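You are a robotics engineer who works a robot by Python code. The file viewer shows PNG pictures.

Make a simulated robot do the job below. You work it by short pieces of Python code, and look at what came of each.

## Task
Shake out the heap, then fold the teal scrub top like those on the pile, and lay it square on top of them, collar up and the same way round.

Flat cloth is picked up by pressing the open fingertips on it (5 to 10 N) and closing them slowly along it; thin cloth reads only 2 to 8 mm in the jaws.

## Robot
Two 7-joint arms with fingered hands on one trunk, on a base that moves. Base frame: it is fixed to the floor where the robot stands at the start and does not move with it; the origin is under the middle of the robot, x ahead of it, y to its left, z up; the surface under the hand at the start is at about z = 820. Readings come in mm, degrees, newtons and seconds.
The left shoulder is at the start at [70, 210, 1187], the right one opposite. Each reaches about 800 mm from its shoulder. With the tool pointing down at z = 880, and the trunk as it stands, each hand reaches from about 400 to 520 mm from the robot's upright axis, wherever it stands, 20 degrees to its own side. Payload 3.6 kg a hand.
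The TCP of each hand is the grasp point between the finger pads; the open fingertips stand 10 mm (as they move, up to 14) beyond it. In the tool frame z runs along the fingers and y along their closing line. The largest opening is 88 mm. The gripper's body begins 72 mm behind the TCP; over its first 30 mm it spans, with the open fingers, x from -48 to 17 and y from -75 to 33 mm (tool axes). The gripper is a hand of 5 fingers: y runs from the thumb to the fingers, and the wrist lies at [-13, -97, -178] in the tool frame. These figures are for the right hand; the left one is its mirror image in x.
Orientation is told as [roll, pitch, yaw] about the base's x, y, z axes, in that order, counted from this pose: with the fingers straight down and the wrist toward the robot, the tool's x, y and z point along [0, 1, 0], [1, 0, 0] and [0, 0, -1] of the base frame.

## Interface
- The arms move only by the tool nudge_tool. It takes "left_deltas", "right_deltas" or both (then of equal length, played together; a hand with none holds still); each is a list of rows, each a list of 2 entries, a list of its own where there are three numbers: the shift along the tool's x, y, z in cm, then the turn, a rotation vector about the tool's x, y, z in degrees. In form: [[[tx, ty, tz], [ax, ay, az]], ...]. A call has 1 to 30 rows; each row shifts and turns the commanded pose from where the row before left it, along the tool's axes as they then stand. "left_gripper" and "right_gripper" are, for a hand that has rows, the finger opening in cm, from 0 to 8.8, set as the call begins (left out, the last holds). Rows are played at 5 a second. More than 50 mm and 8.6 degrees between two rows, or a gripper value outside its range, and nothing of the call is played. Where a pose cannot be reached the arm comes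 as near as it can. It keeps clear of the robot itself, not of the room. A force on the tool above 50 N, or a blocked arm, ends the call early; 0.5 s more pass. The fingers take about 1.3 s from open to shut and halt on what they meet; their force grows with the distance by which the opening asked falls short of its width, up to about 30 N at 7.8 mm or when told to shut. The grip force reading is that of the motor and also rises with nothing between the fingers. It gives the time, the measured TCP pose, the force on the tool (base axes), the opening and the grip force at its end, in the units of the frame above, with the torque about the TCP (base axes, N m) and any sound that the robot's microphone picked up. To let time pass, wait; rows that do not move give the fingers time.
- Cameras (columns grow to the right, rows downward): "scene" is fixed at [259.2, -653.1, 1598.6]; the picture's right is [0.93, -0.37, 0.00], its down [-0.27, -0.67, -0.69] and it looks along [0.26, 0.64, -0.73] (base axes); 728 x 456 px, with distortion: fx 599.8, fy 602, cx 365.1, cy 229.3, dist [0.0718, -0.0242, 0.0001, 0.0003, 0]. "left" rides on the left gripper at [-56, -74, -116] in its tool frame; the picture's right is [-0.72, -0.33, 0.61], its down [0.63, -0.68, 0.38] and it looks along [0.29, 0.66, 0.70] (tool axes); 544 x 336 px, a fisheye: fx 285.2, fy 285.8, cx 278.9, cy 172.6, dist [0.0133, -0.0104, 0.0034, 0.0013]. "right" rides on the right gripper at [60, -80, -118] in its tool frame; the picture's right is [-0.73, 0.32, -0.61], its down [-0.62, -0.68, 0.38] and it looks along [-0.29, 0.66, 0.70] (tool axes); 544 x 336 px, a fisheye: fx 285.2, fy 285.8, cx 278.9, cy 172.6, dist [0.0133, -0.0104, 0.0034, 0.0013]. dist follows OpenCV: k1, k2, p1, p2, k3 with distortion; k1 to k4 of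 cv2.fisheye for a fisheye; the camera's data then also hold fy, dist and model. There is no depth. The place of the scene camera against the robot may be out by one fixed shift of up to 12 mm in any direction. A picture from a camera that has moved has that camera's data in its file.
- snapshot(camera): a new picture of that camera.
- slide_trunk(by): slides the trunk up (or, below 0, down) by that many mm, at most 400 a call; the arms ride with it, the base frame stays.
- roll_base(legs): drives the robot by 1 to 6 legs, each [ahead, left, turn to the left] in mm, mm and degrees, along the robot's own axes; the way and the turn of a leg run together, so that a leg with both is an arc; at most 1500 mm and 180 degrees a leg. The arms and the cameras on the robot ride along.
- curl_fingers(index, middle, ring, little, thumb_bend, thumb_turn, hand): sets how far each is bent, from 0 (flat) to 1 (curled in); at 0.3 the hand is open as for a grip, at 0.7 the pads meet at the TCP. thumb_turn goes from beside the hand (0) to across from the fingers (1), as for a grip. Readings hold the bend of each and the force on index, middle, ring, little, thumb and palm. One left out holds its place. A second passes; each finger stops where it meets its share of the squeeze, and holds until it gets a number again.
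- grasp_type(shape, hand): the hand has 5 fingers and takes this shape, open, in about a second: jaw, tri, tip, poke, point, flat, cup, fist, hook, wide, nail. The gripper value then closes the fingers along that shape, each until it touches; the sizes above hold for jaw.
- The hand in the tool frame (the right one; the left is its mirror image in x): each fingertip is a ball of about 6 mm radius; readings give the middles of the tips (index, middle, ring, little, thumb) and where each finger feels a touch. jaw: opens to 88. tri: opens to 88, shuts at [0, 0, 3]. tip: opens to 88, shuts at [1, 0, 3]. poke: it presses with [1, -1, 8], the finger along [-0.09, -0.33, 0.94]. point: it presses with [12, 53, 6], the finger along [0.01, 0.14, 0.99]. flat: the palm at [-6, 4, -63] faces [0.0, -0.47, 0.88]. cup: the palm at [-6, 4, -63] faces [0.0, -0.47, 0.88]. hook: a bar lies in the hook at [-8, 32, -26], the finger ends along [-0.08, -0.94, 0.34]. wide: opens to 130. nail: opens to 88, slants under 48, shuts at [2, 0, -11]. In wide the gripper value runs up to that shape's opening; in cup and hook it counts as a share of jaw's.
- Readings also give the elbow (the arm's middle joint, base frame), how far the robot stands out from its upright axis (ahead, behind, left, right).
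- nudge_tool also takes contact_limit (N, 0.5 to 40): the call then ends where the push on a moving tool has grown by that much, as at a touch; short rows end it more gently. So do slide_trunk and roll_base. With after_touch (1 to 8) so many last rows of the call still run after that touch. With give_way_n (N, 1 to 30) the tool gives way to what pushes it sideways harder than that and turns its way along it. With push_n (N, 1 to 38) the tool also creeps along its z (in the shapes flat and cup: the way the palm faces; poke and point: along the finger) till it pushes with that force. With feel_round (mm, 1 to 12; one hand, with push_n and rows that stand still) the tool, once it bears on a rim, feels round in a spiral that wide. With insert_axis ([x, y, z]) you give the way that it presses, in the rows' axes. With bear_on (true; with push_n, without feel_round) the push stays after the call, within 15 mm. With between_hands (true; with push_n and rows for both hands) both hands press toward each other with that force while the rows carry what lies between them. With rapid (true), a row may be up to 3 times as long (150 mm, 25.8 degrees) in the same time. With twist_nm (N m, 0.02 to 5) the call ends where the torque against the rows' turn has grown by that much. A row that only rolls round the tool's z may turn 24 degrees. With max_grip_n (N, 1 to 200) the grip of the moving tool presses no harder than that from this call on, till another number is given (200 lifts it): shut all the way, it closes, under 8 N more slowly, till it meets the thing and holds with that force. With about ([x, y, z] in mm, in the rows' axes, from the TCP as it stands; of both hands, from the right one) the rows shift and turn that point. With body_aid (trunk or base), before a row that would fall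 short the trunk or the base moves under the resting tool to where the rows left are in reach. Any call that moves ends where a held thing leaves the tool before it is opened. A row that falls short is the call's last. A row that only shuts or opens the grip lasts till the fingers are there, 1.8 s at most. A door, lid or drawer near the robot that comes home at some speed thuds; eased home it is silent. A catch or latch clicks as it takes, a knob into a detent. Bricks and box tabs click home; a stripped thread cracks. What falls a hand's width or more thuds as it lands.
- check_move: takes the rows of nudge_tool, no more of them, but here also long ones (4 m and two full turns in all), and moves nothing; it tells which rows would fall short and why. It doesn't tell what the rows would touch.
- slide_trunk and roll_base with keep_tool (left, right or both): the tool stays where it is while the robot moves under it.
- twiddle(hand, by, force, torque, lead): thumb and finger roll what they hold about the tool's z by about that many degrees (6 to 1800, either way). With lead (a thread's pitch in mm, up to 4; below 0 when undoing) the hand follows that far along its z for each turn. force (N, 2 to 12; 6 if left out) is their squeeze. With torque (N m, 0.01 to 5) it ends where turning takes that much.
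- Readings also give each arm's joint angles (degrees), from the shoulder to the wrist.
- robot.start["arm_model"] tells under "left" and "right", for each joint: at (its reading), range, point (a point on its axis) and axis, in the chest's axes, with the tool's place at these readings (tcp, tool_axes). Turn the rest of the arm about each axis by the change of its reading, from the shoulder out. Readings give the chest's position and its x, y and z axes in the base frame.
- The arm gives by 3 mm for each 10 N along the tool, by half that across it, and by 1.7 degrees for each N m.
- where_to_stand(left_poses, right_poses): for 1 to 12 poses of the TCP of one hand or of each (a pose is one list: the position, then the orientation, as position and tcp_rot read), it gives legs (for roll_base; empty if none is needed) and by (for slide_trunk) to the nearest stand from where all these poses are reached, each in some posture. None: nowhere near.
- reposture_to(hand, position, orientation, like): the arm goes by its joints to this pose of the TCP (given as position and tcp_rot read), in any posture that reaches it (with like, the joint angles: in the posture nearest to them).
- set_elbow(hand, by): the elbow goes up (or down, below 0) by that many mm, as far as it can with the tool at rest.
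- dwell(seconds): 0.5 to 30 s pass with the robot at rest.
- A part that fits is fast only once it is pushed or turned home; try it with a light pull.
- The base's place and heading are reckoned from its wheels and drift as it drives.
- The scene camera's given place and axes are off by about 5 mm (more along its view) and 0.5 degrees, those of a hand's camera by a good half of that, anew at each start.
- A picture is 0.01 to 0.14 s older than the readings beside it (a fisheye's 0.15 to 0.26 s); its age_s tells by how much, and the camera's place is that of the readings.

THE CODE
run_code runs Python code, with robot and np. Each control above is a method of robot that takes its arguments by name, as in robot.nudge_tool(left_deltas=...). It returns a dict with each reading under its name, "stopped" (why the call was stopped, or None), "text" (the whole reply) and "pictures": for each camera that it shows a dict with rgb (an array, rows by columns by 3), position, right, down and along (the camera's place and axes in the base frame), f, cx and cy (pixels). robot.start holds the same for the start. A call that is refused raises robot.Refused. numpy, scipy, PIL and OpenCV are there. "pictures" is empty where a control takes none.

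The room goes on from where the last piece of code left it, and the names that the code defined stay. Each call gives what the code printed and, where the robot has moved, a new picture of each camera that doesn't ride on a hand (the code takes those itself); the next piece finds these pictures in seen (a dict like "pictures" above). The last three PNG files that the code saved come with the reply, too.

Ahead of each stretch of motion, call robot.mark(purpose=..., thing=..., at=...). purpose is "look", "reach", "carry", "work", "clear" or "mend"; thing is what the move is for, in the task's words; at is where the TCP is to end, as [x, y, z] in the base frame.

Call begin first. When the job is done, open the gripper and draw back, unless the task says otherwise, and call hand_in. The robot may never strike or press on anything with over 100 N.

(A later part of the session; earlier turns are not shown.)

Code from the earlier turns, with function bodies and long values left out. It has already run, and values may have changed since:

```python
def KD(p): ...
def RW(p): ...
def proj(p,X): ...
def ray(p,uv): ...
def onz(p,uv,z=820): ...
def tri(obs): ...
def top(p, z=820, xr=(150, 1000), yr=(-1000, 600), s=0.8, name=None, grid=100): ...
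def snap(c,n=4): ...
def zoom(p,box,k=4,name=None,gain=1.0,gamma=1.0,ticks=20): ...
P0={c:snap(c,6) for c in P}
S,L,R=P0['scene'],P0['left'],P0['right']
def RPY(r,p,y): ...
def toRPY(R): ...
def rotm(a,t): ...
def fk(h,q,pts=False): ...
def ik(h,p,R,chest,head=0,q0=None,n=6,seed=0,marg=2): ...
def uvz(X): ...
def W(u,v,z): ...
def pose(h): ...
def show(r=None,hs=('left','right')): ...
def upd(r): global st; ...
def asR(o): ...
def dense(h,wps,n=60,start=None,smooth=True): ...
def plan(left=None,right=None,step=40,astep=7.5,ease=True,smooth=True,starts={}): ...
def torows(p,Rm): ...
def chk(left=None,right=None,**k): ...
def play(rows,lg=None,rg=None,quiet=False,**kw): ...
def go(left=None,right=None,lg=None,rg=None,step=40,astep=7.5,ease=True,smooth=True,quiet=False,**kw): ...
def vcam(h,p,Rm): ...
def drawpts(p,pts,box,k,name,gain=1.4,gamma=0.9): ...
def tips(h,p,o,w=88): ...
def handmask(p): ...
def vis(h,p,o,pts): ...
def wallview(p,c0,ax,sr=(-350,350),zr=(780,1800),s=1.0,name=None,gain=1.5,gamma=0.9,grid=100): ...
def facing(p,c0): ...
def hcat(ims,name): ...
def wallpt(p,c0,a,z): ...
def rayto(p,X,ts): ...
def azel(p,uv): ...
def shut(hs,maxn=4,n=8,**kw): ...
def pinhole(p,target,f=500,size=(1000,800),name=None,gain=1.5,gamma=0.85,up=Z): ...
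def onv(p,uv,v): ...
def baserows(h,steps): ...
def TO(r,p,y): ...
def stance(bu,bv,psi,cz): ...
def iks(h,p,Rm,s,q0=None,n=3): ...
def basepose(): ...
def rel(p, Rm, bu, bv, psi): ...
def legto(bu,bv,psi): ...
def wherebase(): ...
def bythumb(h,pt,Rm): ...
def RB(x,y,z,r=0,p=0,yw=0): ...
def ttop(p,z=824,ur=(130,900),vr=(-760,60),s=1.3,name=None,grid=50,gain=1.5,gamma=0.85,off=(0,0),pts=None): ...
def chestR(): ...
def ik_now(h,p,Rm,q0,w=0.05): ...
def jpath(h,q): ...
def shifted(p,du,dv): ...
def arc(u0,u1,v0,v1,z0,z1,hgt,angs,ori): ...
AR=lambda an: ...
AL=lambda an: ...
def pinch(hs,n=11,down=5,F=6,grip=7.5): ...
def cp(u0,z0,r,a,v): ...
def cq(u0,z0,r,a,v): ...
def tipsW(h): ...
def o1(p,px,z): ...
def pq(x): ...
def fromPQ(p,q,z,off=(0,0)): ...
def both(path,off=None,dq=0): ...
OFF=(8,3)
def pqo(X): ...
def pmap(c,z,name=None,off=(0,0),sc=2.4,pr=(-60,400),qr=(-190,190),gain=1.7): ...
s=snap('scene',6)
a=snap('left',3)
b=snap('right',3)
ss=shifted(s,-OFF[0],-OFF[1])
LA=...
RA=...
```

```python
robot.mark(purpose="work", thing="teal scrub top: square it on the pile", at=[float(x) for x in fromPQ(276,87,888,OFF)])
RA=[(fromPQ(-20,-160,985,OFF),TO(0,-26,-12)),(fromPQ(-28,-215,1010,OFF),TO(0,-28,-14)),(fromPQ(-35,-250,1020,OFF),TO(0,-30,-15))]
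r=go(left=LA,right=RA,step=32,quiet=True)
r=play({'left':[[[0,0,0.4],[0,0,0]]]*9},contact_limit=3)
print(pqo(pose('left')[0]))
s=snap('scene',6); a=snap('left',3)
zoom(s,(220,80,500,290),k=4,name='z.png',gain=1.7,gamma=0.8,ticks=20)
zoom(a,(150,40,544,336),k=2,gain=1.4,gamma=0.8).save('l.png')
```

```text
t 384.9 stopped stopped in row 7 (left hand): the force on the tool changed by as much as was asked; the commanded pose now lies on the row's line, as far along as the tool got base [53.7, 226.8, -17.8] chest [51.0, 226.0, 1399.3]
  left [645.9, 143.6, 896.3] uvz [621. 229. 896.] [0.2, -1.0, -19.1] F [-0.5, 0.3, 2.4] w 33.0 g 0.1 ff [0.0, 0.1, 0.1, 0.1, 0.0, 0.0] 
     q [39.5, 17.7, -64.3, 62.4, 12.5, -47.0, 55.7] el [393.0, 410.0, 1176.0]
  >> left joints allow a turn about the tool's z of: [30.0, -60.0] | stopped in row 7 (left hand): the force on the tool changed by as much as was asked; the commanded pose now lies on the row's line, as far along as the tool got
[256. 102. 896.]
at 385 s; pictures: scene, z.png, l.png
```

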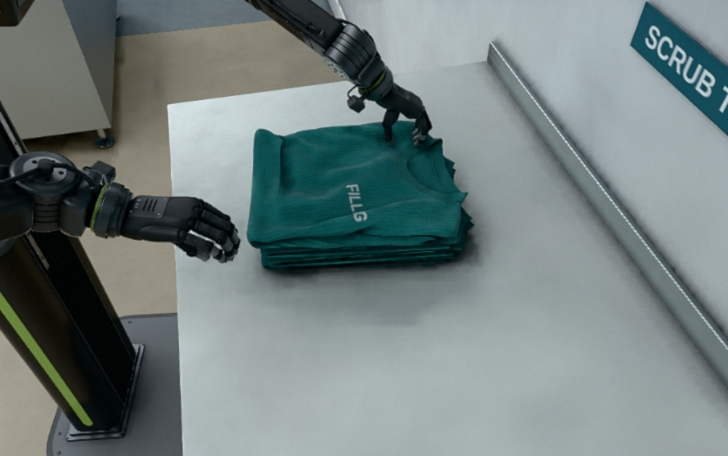

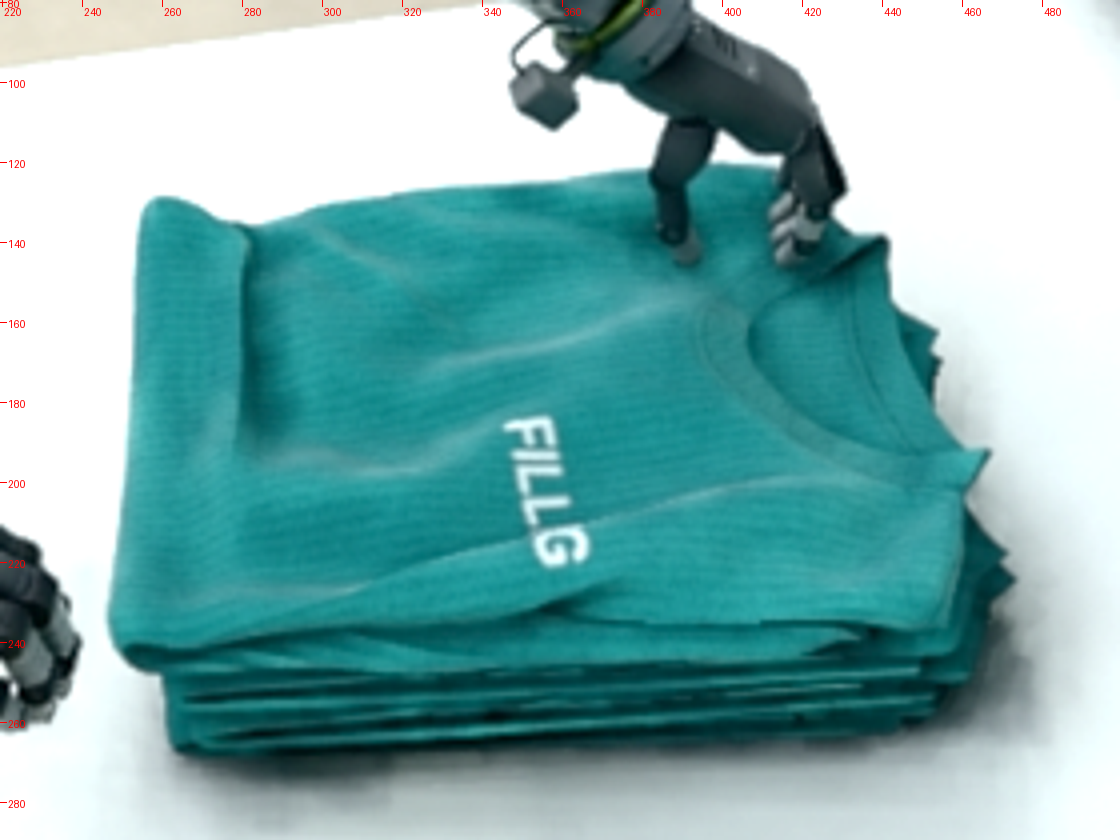

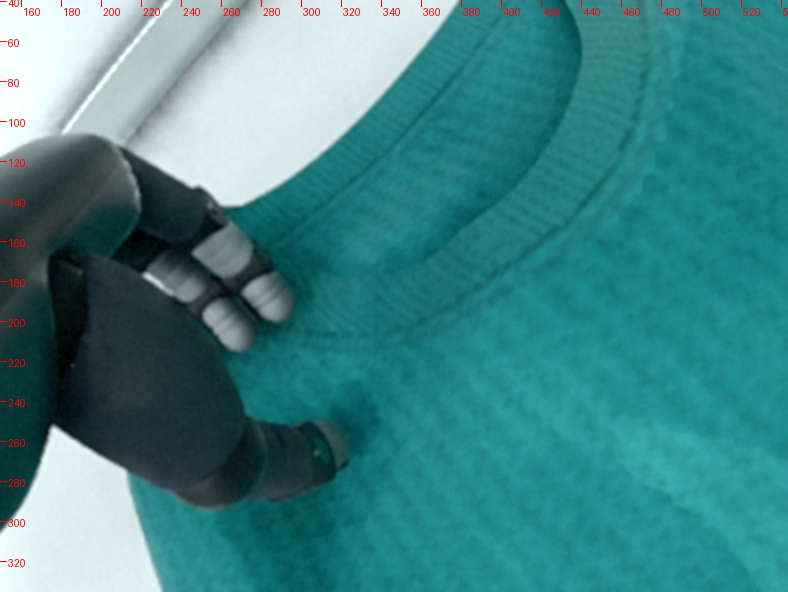

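```python
r=go(left=[(fromPQ(259,100,895,OFF),TO(0,4,-11.5)),(fromPQ(276,86,895,OFF),TO(0,5,-14))],step=4,push_n=3)
print(pqo(pose('left')[0]))
s=snap('scene',6); a=snap('left',3)
zoom(s,(220,80,500,290),k=4,name='z.png',gain=1.7,gamma=0.8,ticks=20)
pmap(s,903,name='top.png',sc=2.0)
```

```text
t 386.9 stopped None base [53.7, 226.8, -17.8] chest [51.1, 225.7, 1399.3]
  left [660.8, 122.7, 893.2] uvz [638. 210. 893.] [0.0, 4.8, -21.7] F [-1.0, 1.3, 1.1] w 31.4 g 0.2 ff [0.0, 0.1, 0.0, 0.0, 0.1, 0.1] 
     q [45.5, 10.3, -64.6, 47.1, 25.1, -44.5, 42.8] el [406.0, 364.0, 1193.0]
  >> left joints allow a turn about the tool's z of: [20.0, -40.0]
[276.  86. 893.]
at 387 s; pictures: scene, z.png, top.png
```

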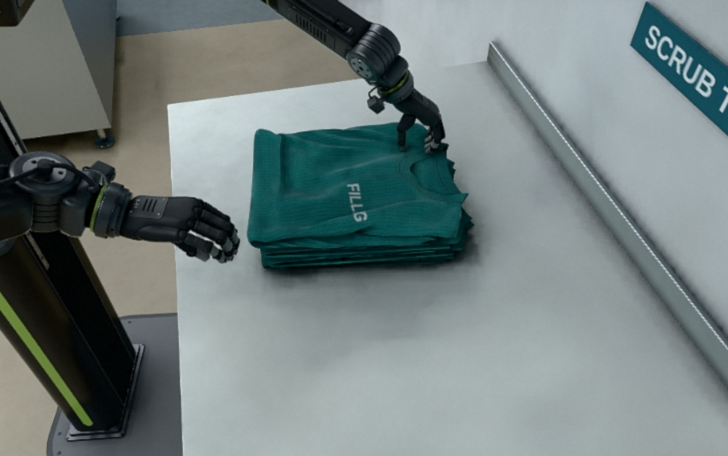

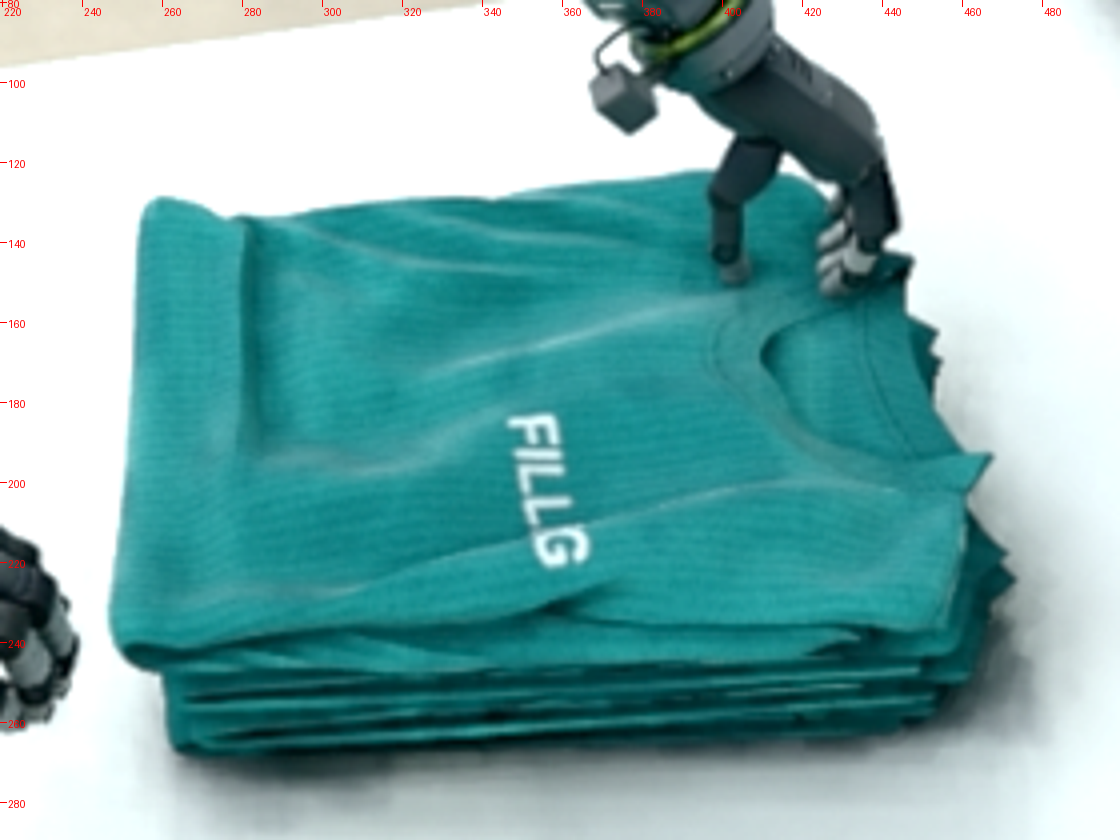

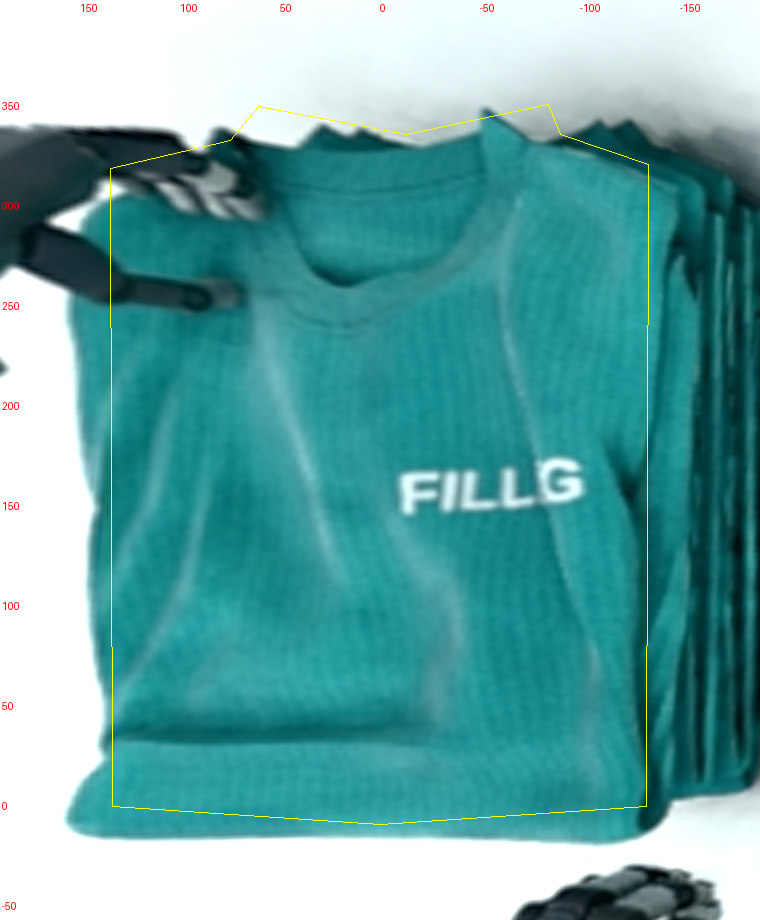

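```python
robot.mark(purpose="clear", thing="teal scrub top: hands clear of the pile", at=[float(x) for x in fromPQ(-20,230,1030,OFF)])
LA=[(fromPQ(275,87,920,OFF),TO(0,2,-14)),(fromPQ(255,100,965,OFF),TO(0,-6,-13)),(fromPQ(130,170,1015,OFF),TO(0,-20,-10)),(fromPQ(-15,240,1030,OFF),TO(0,-32,-6))]
chk(left=LA,step=30)
r=go(left=LA[:1],step=9,quiet=True)
r=go(left=LA[1:],right=[pose('right')],step=32,lg=7.0,rg=7.0)
s=snap('scene',8); a=snap('left',3); b=snap('right',3)
zoom(s,(220,80,500,290),k=4,name='z.png',gain=1.7,gamma=0.8,ticks=20)
pmap(s,903,name='top.png',sc=2.0)
hcat([zoom(a,(180,0,544,336),k=2,gain=1.4,gamma=0.8),zoom(b,(0,0,364,336),k=2,gain=1.5,gamma=0.8)],'hands.png')
```

```text
15 rows: every row is in reach
left fingertips at the last pose, as now bent (base frame): [[445.0, 347.0, 1037.0], [449.0, 360.0, 1036.0], [450.0, 374.0, 1040.0], [450.0, 388.0, 1049.0], [409.0, 360.0, 1013.0]]
t 392.2 stopped None base [53.7, 226.8, -17.8] chest [50.4, 227.3, 1399.1]
  left [426.3, 355.9, 1028.6] uvz [ 375.  410. 1029.] [-0.1, -32.2, -13.3] F [0.2, 0.0, -0.3] w 71.6 g 0.0 ff [0.0, 0.1, 0.0, 0.0, 0.0, 0.0] 
     q [-9.9, 67.8, -62.6, 135.2, -57.5, -71.8, 106.6] el [254.0, 671.0, 1259.0]
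  right [264.7, -108.4, 1021.0] uvz [ 277.  -72. 1021.] [-0.2, -30.1, -22.7] F [1.0, 0.0, -0.2] w 72.4 g 0.1 ff [0.0, 0.0, 0.0, 0.0, 0.0, 0.0] 
     q [-47.9, 47.9, -16.7, 135.0, -58.0, -46.0, 91.1] el [-148.0, -163.0, 1237.0]
  >> left joints allow a turn about the tool's z of: [70.0, -90.0] | right joints allow a turn about the tool's z of: [90.0, -140.0]
at 392 s; pictures: scene, z.png, top.png, hands.png
```

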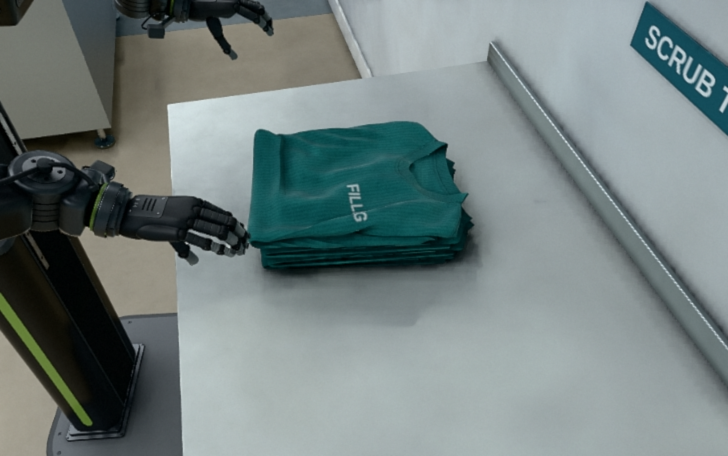

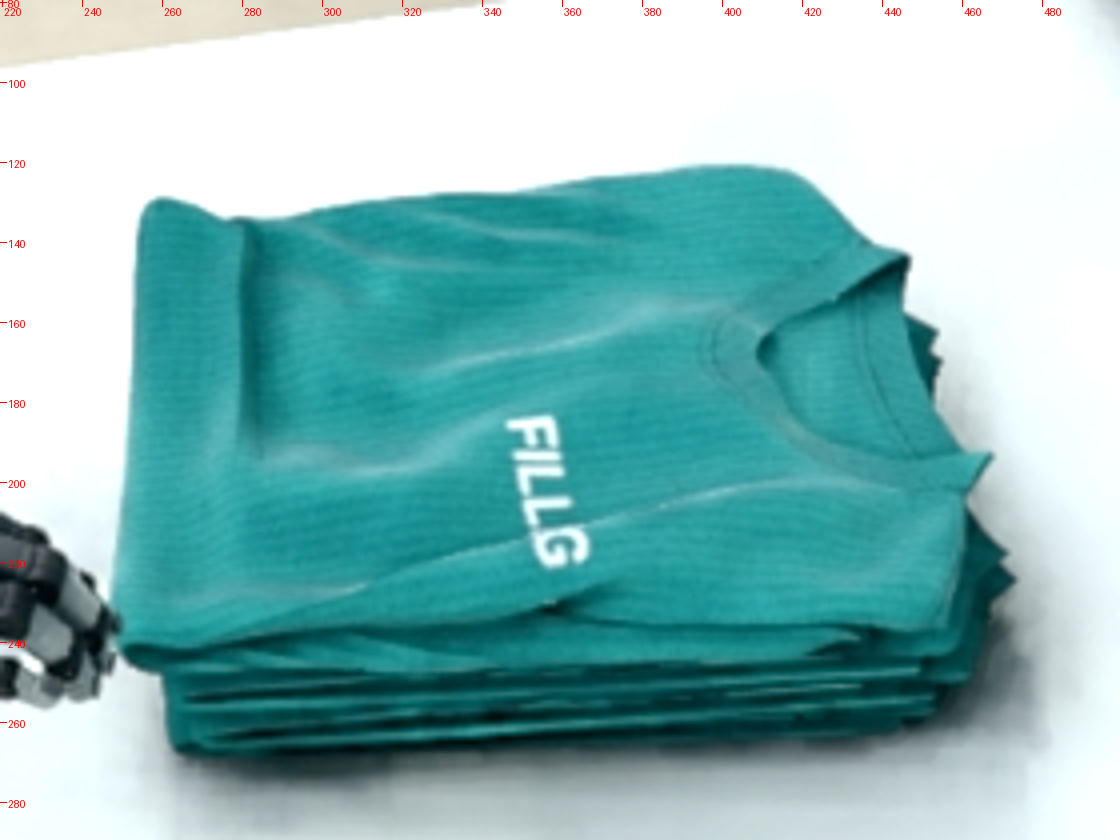

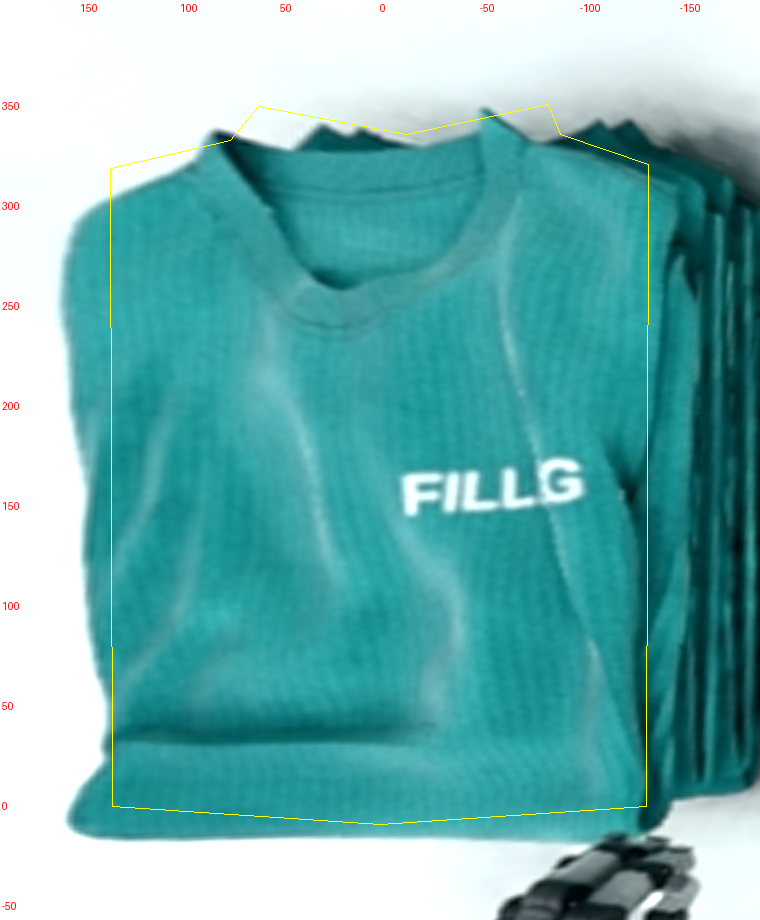

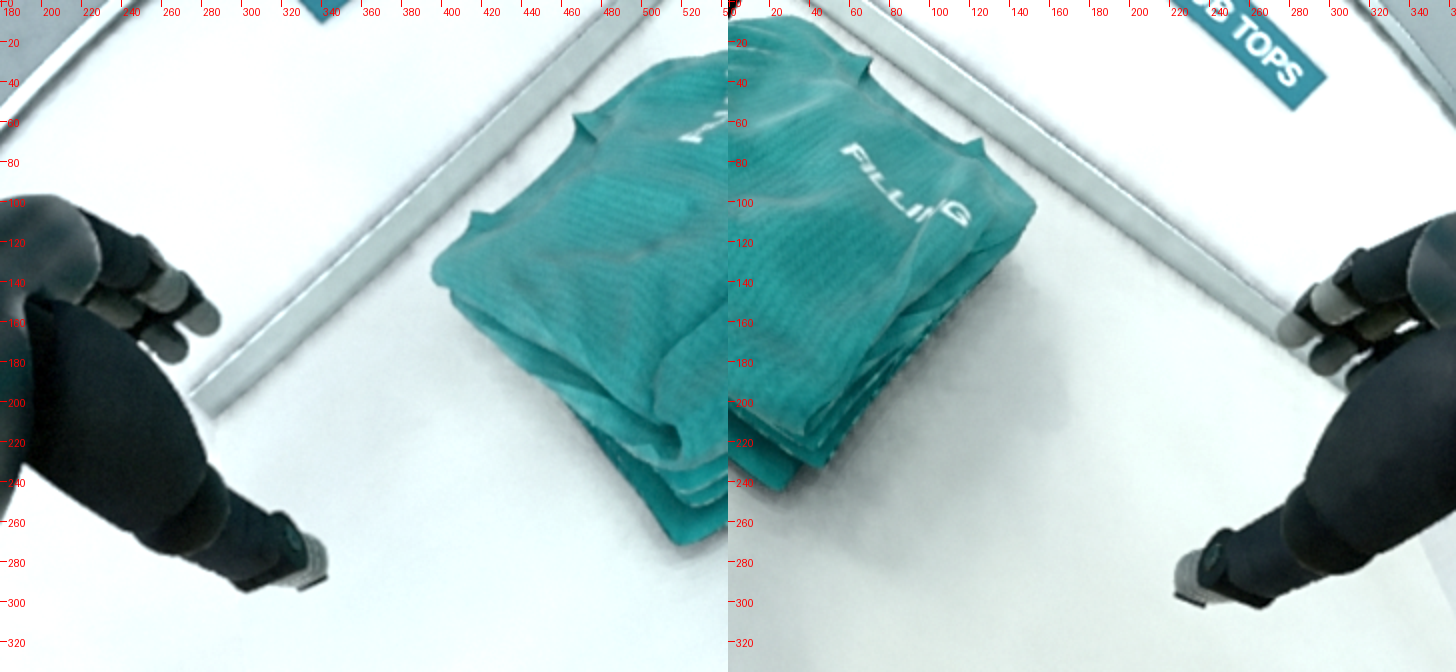

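```python
zoom(a,(380,20,544,290),k=4,gain=1.5,gamma=0.85,ticks=20).save('l.png')
ss=shifted(s,-OFF[0],-OFF[1])
for nm,o in [('tipL',[(ss,(447,143)),(a,(415,105)),(b,(72,28))]),('tipR',[(ss,(467,193)),(a,(467,56)),(b,(126,68))]),('shoulder L',[(ss,(418,123)),(a,(396,136))]),('shoulder R',[(ss,(457,235)),(b,(154,102))]),('NL',[(ss,(258,130)),(a,(519,214))]),('NR',[(ss,(250,241)),(b,(40,214))])]:
    t=tri(o); print(nm,pqo(t[0]),np.round(t[1],1))
print('left lower edge',[[pqo(np.array(onz(a,px,z)).reshape(-1,3)[0])[:2].tolist() for px in [(405,148),(430,174),(460,196),(490,224),(512,234)]] for z in (872,885)])
s0=P0['scene'] if 'scene' in P0 else S
hcat([zoom(s0,(250,200,490,280),k=3,gain=2,gamma=0.8),zoom(s,(250,200,490,280),k=3,gain=2,gamma=0.8)],'cmp.png')
```

```text
tipL [335.  94. 897.] [2.6 2.5 4.1]
tipR [343. -47. 901.] [3.4 4.1 5.5]
shoulder L [292. 156. 895.] [2.3 2.3]
shoulder R [ 315. -129.  892.] [4.7 4.7]
NL [-10. 128. 921.] [0.8 0.8]
NR [ -16. -130.  903.] [0.4 0.4]
left lower edge [[[279.0, 156.0], [174.0, 154.0], [103.0, 144.0], [43.0, 139.0], [17.0, 130.0]], [[253.0, 157.0], [155.0, 155.0], [88.0, 146.0], [31.0, 142.0], [7.0, 133.0]]]
at 392 s; pictures: l.png, cmp.png
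```

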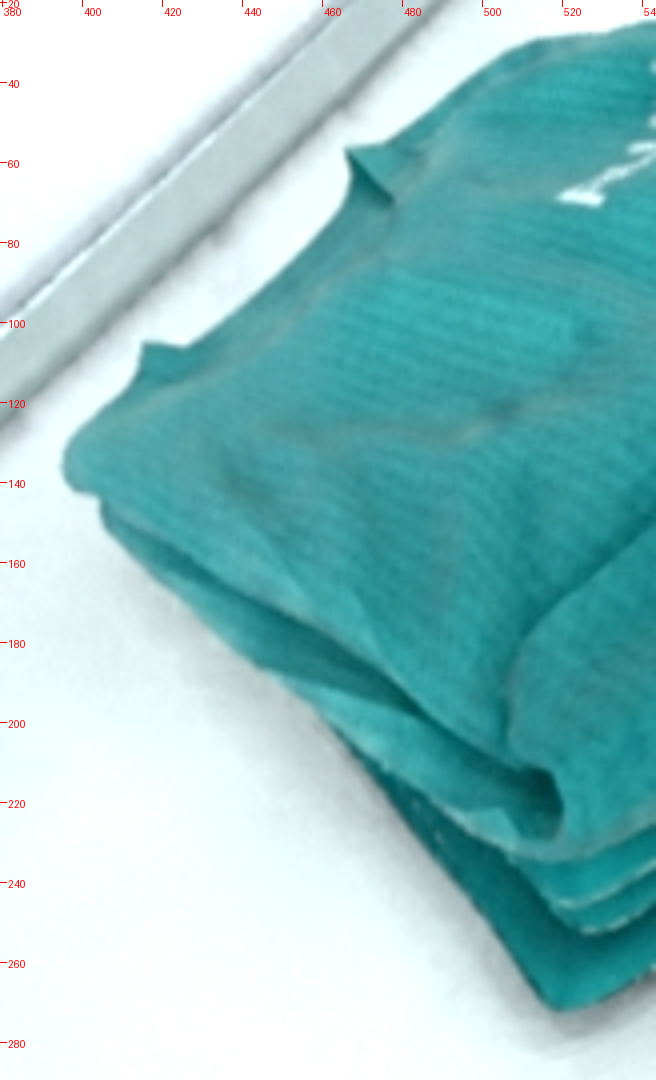

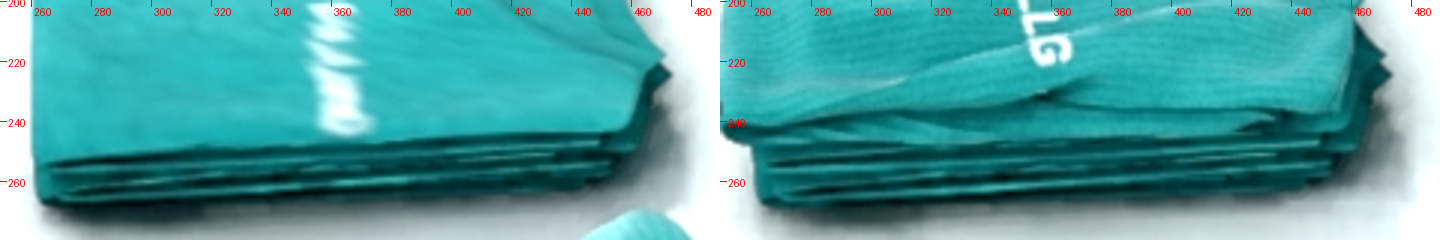

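Request:
hand_in()

```text
Handed in.
```

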